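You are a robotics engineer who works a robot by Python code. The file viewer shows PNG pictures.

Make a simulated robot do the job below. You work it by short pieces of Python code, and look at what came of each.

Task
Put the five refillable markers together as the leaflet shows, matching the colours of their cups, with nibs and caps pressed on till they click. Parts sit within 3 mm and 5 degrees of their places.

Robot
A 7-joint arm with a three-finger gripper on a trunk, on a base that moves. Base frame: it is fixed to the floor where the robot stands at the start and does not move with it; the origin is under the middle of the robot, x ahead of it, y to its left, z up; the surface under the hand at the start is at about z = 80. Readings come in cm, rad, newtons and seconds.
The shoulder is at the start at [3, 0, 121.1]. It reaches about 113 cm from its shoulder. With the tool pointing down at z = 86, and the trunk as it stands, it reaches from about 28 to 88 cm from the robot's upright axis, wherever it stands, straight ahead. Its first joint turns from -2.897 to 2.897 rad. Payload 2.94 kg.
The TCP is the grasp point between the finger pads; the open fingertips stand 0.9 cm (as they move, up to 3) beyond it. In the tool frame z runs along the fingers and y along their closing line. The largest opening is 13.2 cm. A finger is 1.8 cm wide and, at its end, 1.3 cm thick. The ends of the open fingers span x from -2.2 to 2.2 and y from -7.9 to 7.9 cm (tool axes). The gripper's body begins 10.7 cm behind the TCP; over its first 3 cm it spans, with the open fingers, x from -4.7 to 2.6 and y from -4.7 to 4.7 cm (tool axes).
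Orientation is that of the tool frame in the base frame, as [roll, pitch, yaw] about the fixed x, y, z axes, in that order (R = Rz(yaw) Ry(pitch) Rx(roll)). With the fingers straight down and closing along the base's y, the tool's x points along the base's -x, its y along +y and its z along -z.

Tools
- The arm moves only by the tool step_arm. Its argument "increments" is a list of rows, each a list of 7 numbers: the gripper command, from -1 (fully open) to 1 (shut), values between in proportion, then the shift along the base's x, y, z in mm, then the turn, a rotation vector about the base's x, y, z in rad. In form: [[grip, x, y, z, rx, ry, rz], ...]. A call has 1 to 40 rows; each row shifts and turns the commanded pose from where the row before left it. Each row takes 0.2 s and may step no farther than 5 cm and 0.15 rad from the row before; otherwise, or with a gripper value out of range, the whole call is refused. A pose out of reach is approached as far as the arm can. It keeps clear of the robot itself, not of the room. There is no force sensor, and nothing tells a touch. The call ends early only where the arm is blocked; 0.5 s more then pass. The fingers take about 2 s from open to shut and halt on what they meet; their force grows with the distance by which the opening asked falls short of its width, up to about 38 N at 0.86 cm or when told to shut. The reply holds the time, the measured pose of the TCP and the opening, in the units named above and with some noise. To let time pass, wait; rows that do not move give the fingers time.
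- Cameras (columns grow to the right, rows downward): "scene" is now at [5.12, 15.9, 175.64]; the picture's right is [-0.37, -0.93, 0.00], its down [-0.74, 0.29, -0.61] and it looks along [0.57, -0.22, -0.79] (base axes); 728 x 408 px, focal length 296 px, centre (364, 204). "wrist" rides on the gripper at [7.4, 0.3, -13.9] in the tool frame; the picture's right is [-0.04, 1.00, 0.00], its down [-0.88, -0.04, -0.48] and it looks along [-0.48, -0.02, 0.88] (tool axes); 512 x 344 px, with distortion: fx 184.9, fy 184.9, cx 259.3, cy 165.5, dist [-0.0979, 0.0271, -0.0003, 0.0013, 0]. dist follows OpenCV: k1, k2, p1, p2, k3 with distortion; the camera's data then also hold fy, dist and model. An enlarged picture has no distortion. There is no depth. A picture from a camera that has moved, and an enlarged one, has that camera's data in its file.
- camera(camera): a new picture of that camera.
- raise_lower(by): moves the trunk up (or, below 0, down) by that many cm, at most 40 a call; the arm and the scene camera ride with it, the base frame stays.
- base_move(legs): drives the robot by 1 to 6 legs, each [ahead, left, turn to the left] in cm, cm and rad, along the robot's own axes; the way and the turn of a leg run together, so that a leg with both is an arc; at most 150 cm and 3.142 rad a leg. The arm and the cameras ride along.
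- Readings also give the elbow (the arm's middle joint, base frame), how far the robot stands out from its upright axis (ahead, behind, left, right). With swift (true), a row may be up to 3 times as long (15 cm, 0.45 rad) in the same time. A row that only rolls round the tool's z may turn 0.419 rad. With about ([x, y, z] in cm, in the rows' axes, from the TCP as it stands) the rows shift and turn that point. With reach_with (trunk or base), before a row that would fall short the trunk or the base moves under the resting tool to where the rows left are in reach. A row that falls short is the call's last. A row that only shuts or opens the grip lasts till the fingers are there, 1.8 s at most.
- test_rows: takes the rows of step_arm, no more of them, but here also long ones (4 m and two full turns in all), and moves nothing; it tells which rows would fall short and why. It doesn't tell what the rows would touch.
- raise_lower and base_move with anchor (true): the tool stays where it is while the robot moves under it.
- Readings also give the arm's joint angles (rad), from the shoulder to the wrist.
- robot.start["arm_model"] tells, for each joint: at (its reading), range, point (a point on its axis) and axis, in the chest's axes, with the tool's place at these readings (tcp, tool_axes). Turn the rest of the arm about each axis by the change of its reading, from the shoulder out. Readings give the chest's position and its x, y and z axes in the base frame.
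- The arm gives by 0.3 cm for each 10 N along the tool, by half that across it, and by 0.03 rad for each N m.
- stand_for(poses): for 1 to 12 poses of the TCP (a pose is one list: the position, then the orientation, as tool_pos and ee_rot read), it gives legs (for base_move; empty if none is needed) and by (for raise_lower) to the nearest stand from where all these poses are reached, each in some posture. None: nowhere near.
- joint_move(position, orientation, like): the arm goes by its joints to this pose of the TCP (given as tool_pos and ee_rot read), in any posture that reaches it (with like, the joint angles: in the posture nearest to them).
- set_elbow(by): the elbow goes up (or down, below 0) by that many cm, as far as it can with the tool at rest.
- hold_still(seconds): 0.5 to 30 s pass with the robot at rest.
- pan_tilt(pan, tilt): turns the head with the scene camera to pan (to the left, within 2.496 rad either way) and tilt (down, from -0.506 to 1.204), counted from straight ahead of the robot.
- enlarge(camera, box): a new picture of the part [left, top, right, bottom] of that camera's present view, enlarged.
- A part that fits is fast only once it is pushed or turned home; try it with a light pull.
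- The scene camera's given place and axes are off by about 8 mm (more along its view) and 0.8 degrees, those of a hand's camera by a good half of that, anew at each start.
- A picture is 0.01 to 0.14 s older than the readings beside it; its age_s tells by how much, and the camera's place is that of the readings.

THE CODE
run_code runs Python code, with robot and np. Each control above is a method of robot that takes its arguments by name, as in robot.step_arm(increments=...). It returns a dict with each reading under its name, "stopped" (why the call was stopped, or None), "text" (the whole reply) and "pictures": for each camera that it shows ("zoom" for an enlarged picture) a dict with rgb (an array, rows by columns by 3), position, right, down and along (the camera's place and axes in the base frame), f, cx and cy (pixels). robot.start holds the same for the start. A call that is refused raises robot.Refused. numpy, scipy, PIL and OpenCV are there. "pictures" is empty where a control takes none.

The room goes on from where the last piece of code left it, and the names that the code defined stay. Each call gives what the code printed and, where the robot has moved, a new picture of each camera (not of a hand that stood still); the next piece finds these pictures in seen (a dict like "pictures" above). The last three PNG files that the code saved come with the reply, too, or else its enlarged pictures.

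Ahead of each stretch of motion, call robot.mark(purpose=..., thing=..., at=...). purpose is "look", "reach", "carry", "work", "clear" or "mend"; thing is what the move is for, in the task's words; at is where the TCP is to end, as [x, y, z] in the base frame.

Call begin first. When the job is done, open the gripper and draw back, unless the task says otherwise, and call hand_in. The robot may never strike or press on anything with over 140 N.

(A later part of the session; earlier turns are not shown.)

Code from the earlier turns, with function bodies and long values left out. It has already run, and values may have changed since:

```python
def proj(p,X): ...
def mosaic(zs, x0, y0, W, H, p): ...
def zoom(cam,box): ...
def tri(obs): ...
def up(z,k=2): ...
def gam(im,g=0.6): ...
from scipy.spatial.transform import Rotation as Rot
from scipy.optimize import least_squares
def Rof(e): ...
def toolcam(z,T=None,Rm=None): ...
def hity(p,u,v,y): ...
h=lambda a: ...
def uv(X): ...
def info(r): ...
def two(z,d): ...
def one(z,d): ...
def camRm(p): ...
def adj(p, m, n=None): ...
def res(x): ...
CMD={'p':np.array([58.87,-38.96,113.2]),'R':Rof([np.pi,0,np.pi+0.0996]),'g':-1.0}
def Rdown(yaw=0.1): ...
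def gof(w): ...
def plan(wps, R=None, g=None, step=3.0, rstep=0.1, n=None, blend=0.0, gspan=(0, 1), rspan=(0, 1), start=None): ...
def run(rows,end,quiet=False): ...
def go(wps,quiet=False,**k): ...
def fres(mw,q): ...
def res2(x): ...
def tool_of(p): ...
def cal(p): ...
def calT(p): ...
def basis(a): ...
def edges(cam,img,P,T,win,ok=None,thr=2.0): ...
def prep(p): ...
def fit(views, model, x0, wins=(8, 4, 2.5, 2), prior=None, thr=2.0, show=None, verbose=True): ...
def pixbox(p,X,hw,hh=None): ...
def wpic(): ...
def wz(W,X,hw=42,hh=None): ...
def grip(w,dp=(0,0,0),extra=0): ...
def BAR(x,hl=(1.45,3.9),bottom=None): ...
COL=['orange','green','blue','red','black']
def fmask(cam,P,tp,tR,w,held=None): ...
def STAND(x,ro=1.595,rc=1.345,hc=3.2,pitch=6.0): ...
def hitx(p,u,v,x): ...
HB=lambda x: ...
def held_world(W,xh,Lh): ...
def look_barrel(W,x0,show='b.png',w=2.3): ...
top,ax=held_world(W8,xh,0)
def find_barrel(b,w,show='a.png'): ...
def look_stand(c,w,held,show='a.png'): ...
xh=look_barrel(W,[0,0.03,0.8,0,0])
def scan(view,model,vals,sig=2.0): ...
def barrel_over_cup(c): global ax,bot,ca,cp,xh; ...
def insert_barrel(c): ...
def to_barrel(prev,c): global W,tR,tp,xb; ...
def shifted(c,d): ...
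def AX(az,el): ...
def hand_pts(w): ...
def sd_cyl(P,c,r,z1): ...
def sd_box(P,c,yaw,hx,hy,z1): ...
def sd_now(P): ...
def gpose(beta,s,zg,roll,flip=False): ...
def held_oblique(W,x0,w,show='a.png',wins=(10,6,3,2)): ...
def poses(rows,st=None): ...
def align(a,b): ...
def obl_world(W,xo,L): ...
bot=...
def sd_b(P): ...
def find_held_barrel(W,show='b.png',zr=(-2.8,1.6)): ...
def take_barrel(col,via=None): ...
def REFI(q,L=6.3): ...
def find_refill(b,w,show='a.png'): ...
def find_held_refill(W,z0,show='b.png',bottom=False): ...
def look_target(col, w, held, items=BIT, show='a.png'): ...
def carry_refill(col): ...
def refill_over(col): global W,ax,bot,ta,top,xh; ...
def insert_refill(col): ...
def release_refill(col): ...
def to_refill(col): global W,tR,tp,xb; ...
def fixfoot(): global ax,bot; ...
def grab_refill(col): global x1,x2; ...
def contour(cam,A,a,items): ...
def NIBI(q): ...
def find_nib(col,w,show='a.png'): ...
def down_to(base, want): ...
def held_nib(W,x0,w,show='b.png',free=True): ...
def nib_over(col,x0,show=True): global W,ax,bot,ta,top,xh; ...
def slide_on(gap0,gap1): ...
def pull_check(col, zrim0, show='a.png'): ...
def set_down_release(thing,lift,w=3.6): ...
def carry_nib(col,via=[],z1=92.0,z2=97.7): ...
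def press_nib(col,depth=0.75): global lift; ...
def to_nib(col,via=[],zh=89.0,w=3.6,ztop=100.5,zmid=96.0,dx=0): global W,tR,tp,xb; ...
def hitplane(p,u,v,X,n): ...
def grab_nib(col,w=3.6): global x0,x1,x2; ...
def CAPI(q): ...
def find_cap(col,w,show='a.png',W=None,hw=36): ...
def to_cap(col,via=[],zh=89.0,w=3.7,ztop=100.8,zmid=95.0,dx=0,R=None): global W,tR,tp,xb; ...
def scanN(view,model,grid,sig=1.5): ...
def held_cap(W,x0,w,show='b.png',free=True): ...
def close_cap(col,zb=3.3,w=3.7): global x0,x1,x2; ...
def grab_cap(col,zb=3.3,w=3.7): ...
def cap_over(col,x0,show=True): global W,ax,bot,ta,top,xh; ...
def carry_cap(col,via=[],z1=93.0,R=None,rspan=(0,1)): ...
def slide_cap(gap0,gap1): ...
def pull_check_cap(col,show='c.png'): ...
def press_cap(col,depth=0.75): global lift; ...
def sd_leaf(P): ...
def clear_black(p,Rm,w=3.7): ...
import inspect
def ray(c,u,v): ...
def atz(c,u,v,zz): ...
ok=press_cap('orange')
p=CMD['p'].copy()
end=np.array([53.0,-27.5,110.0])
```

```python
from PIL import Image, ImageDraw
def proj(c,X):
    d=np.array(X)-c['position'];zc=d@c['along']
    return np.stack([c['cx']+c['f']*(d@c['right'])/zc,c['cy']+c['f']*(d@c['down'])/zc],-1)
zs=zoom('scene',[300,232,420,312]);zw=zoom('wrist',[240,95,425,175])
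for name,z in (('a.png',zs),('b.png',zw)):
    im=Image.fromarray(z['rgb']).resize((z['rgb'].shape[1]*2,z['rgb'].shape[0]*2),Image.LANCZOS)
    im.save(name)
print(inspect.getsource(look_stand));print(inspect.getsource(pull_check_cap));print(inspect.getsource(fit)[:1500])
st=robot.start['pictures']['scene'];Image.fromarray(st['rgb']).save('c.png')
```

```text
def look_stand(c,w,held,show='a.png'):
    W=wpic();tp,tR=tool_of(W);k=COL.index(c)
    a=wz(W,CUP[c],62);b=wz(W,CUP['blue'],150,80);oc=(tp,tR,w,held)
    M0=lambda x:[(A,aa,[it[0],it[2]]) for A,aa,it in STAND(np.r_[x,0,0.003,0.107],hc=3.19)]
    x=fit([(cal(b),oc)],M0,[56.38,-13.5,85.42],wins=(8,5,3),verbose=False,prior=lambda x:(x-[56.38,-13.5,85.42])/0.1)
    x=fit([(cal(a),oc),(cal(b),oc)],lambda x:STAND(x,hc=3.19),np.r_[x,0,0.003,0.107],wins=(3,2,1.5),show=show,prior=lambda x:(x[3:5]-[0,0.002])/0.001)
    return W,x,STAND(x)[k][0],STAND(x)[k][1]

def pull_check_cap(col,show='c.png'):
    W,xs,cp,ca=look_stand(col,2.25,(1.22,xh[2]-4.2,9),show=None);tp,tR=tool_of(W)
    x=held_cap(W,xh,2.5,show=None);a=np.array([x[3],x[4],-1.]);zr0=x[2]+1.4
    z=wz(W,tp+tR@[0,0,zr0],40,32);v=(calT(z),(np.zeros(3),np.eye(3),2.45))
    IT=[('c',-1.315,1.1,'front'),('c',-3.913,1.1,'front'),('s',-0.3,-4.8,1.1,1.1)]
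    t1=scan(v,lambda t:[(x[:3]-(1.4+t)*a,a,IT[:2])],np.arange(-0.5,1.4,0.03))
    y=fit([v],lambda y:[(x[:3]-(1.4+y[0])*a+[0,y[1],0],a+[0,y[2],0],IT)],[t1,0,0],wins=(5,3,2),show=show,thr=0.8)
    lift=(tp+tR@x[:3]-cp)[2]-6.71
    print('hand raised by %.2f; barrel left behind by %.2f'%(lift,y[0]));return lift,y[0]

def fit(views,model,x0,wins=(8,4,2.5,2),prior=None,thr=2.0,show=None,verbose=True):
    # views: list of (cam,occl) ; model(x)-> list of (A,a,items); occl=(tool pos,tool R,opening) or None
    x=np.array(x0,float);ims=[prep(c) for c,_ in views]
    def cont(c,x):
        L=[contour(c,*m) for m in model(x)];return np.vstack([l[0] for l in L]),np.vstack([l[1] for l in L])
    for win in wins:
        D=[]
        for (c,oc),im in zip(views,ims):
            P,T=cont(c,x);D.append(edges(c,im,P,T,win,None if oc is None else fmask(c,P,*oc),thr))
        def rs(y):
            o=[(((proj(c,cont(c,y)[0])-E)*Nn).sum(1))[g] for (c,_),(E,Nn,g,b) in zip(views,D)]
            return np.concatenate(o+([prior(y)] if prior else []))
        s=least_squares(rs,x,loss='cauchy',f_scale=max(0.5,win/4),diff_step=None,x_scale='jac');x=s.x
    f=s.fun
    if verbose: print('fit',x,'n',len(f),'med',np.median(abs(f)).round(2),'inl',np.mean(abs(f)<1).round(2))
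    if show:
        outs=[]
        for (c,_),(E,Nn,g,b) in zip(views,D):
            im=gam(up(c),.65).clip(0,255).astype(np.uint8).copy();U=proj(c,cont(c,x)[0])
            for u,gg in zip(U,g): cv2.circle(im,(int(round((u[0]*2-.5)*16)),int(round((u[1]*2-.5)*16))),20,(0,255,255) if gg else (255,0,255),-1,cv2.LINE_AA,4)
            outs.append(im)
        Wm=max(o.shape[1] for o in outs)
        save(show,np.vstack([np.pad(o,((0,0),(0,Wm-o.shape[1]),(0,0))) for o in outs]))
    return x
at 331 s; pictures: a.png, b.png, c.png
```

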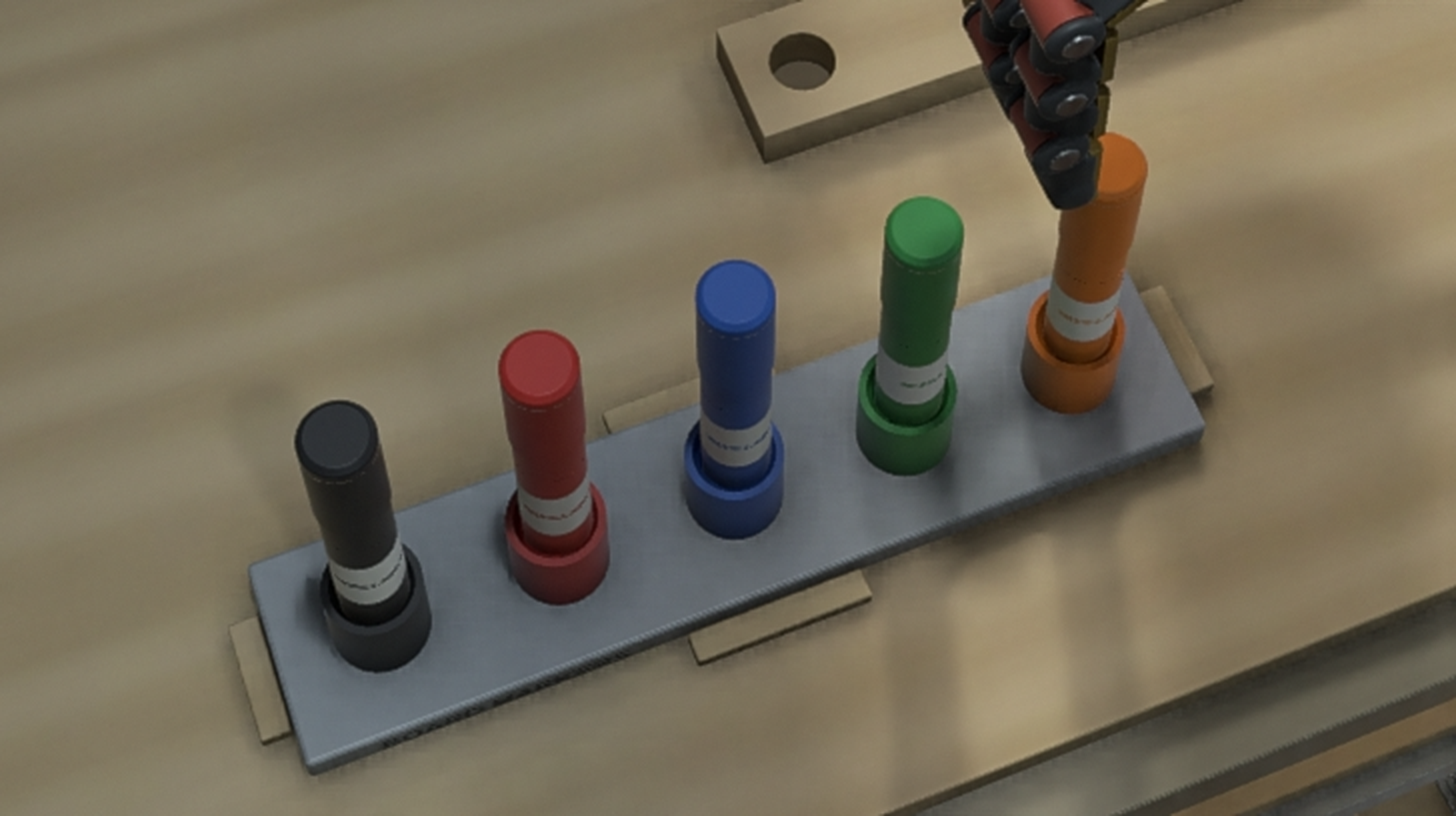

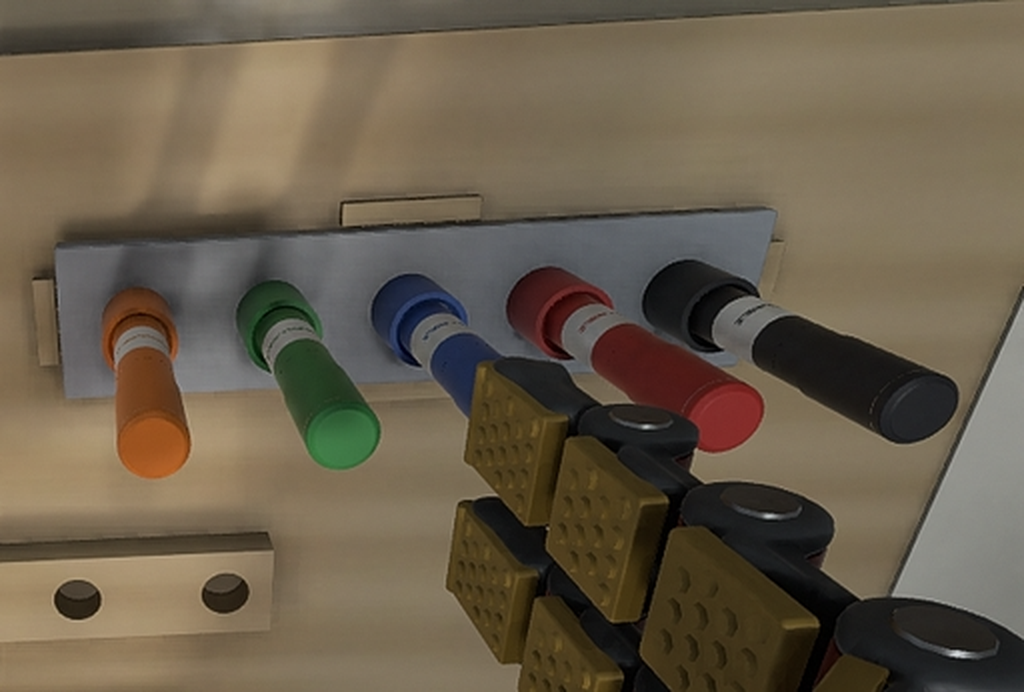

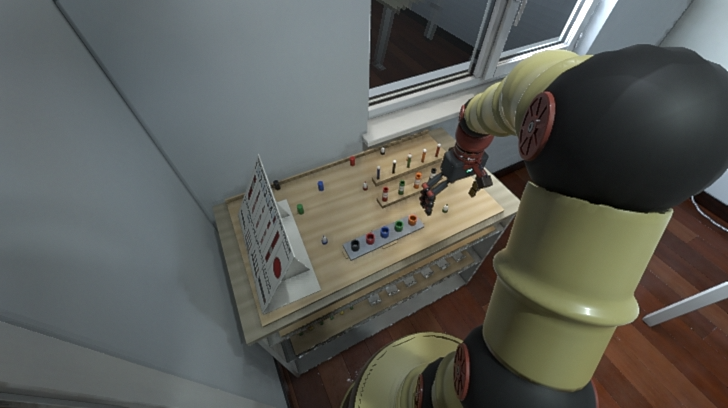

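```python
cw=cal(zw);cs=dict(zs)
# wrist: stand pose
xw=fit([(cw,None)],lambda x:STAND(np.r_[x[:3],0,0.002,x[3]],hc=3.19),[56.33,-13.5,85.44,0.107],wins=(6,4,2.5,2),prior=lambda x:(x[:3]-[56.33,-13.5,85.44])/0.2)
SW=STAND(np.r_[xw[:3],0,0.002,xw[3]])
# scene: shift the camera so that the cups agree
pc=[proj(cs,s[0]) for s in SW];print(np.round(pc,1))
obs=np.array([[1073,332],[906,394],[734,460],[557,527],[375,594]])/2
d0=least_squares(lambda d:np.concatenate([proj(cs,s[0]+d)-o for s,o in zip(SW,obs)]+[d*0.3]),[0,0,0]).x;print(d0)
xs=fit([(cs,None)],lambda x:STAND(np.r_[x[:3],0,0.002,x[3]],hc=3.19),np.r_[xw[:3]+d0,xw[3]],wins=(5,3,2),prior=lambda x:(x[:3]-xw[:3]-d0)/1.0)
Rz_=Rot.from_rotvec([0,0,xw[3]-xs[3]]).as_matrix()
cs2=dict(cs);cs2['position']=xw[:3]+Rz_@(cs['position']-xs[:3])
for k in ('right','down','along'): cs2[k]=Rz_@cs[k]
IT=[('c',-1.315,1.1,'front'),('c',-3.913,1.1,'front'),('s',-0.3,-4.8,1.1,1.1),('s',1.6,5.2,1.175,1.175,14),('c',5.4,1.175,'all'),('c',5.6,0.97,'all')]
for k,col in enumerate(COL):
    cp=SW[k][0]
    m=lambda x:[(cp+[x[0],x[1],5.31+x[2]],np.array([x[3],x[4],1.]),IT)]
    x=fit([(cs2,None),(cw,None)],m,[0,0,0,0,0],wins=(5,3,2),verbose=False,show='a.png' if col=='blue' else ('b.png' if col=='black' else None))
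    print(col,'offset at rim mm',np.round(x[:3]*10,1),'tilt deg',np.round(np.degrees(np.hypot(x[3],x[4])),1))
```

```text
fit [ 56.254 -13.491  85.403   0.106] n 607 med 0.1 inl 0.96
[[553.4 157.2]
 [470.  188.6]
 [384.3 220.9]
 [296.1 254.1]
 [205.2 288.3]]
[-0.114  1.183 -0.388]
fit [ 56.113 -12.307  85.652   0.096] n 623 med 0.16 inl 0.96
orange offset at rim mm [-1.  -0.1  0.8] tilt deg 0.1
green offset at rim mm [-1.1 -0.3  1. ] tilt deg 0.2
blue offset at rim mm [-0.2 -0.9  0.3] tilt deg 0.4
red offset at rim mm [-0.9 -0.8  0.6] tilt deg 0.2
black offset at rim mm [-0.7 -0.6  0.3] tilt deg 0.4
at 331 s; pictures: a.png, b.png
```

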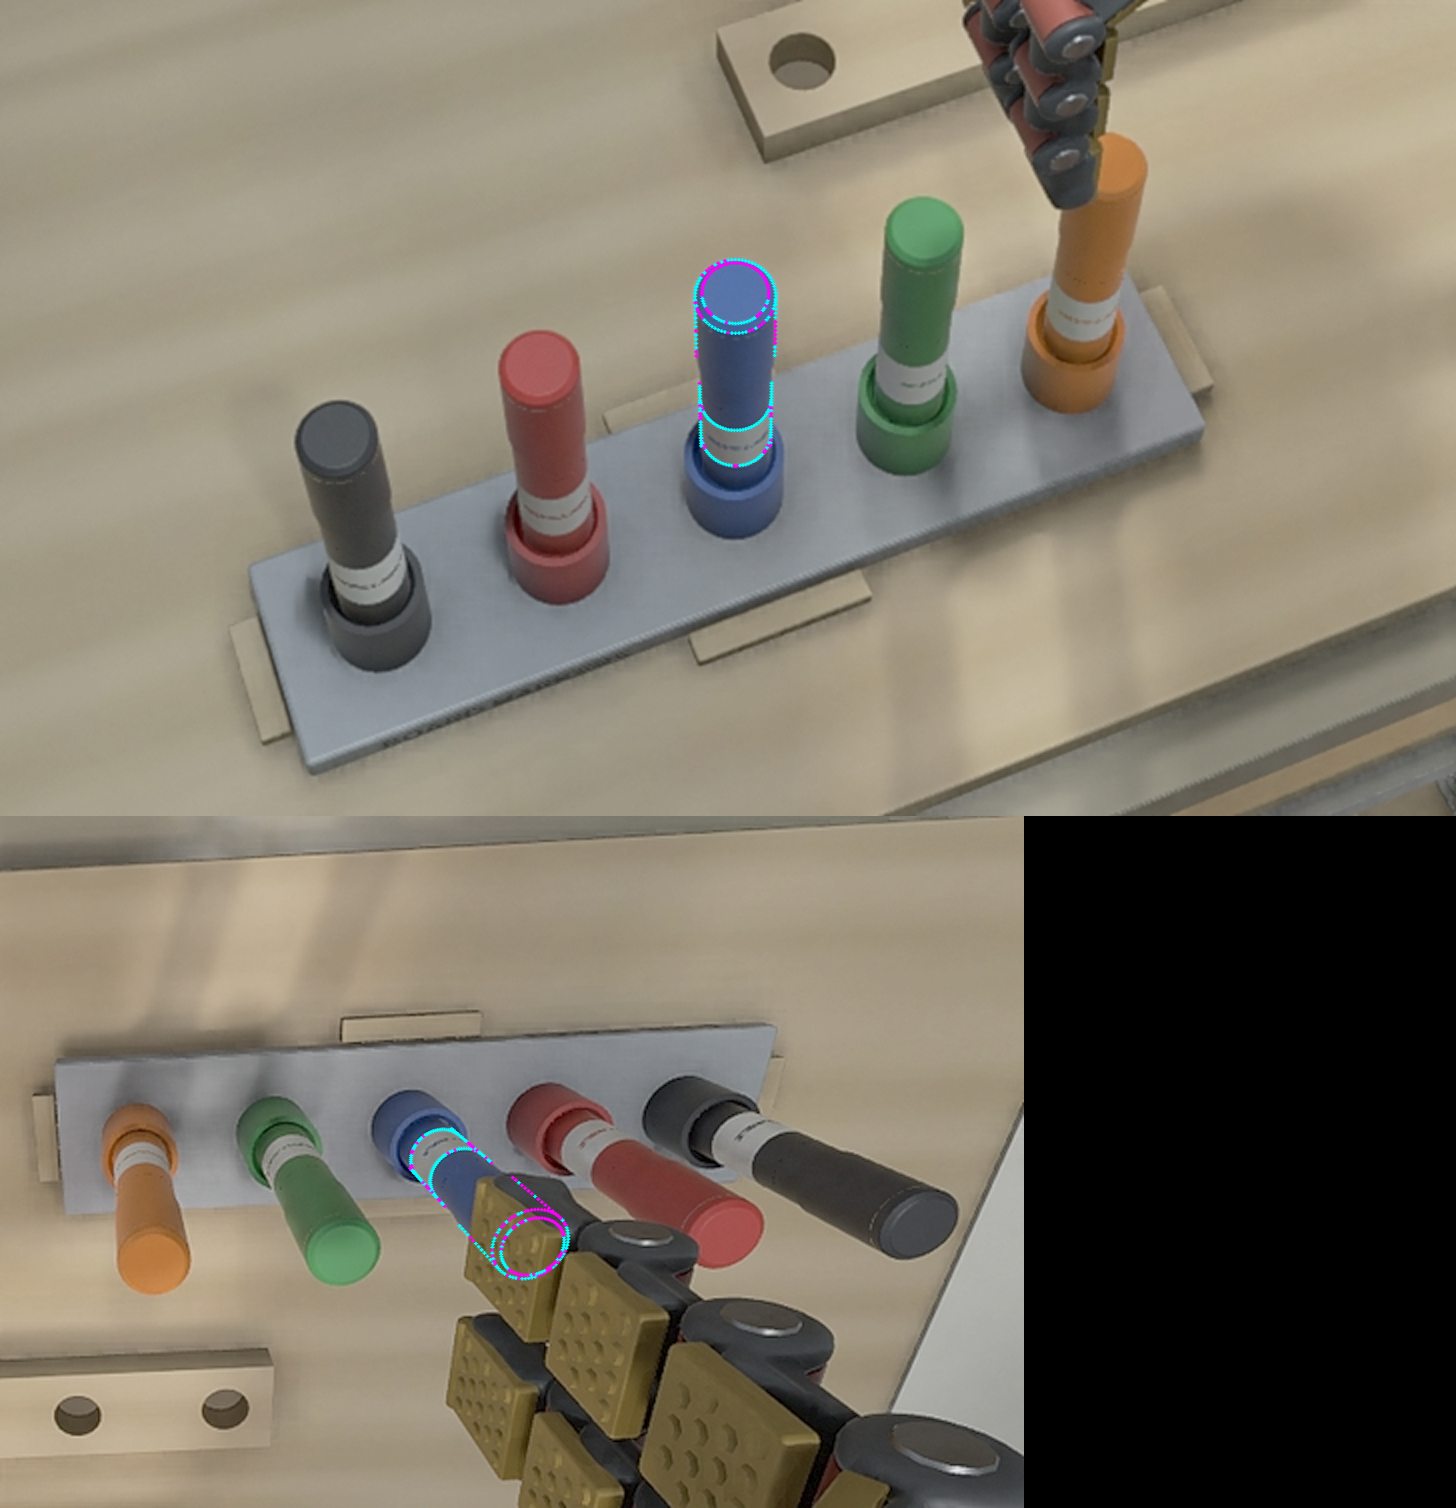

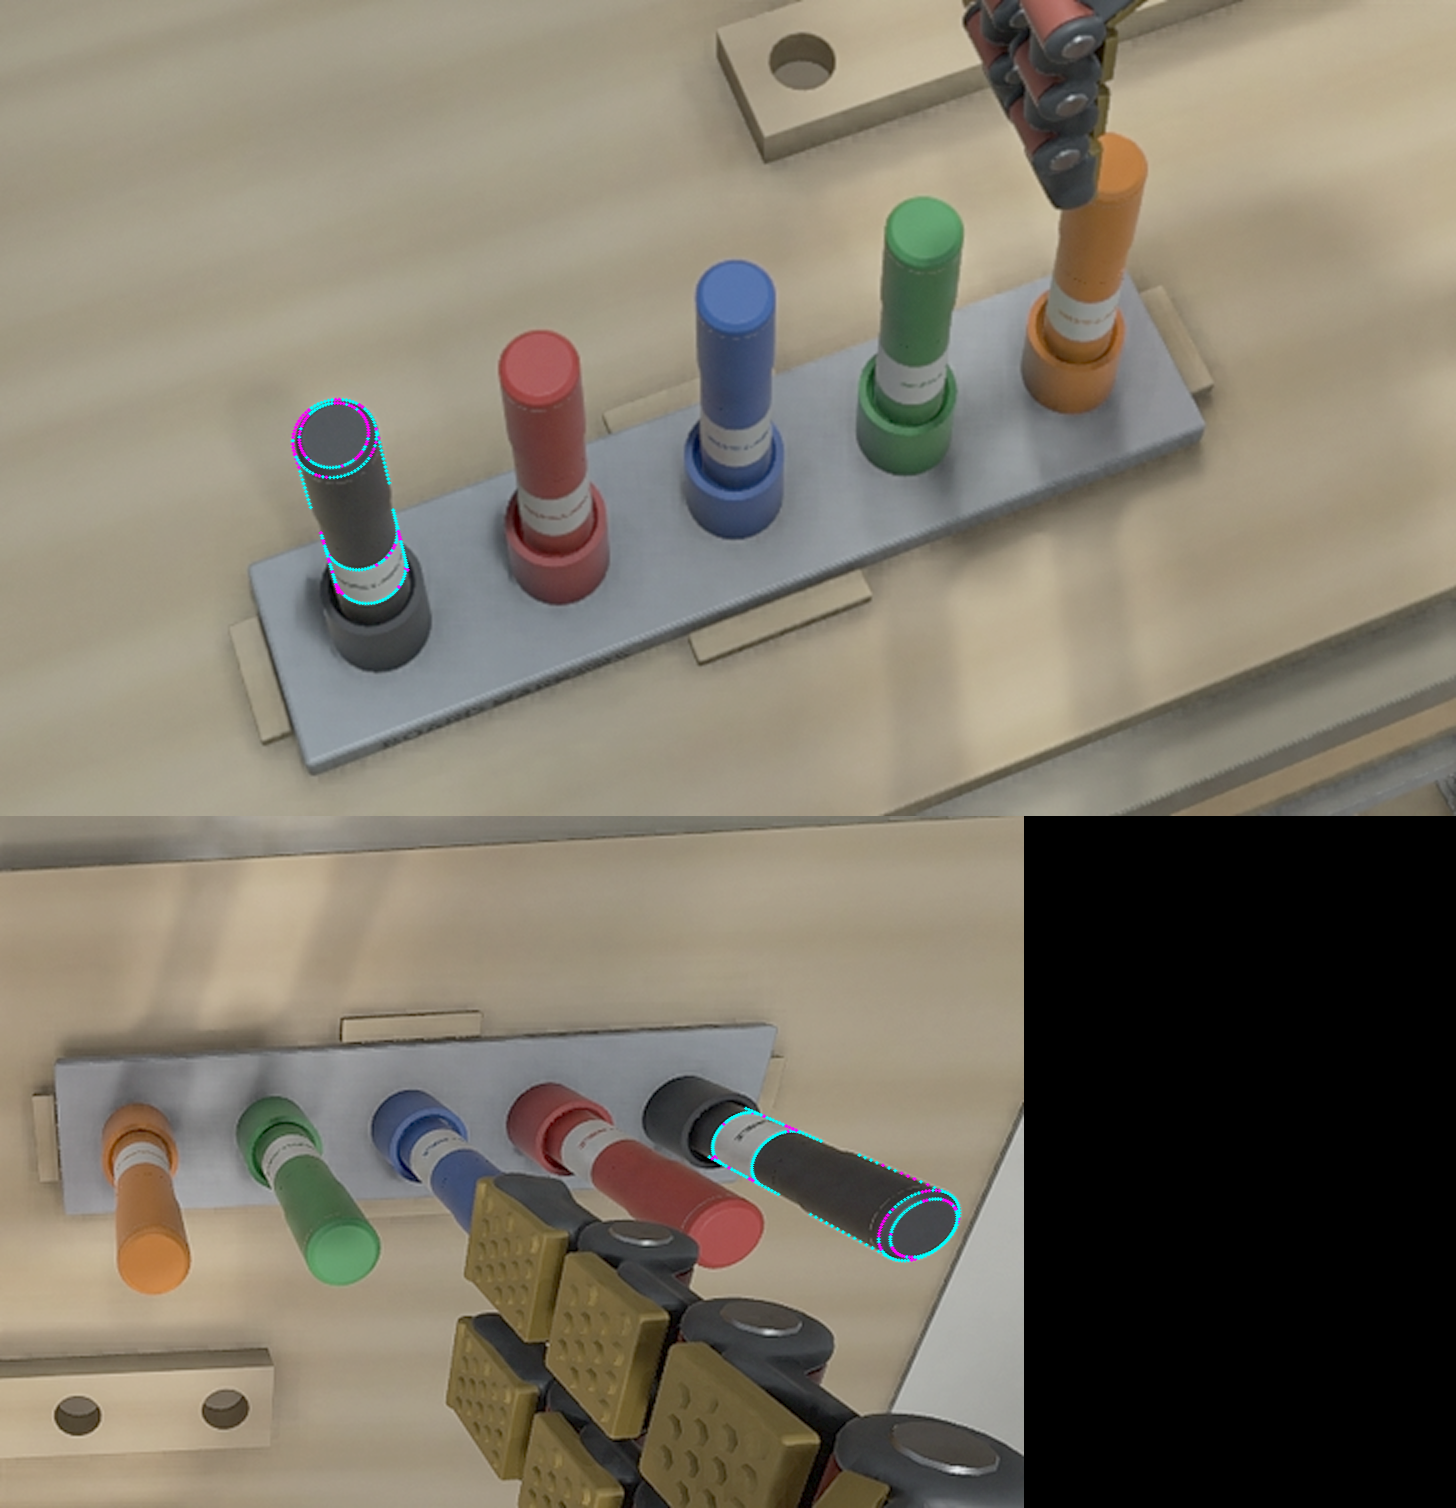

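Request:
hand_in()

```text
Handed in.
```

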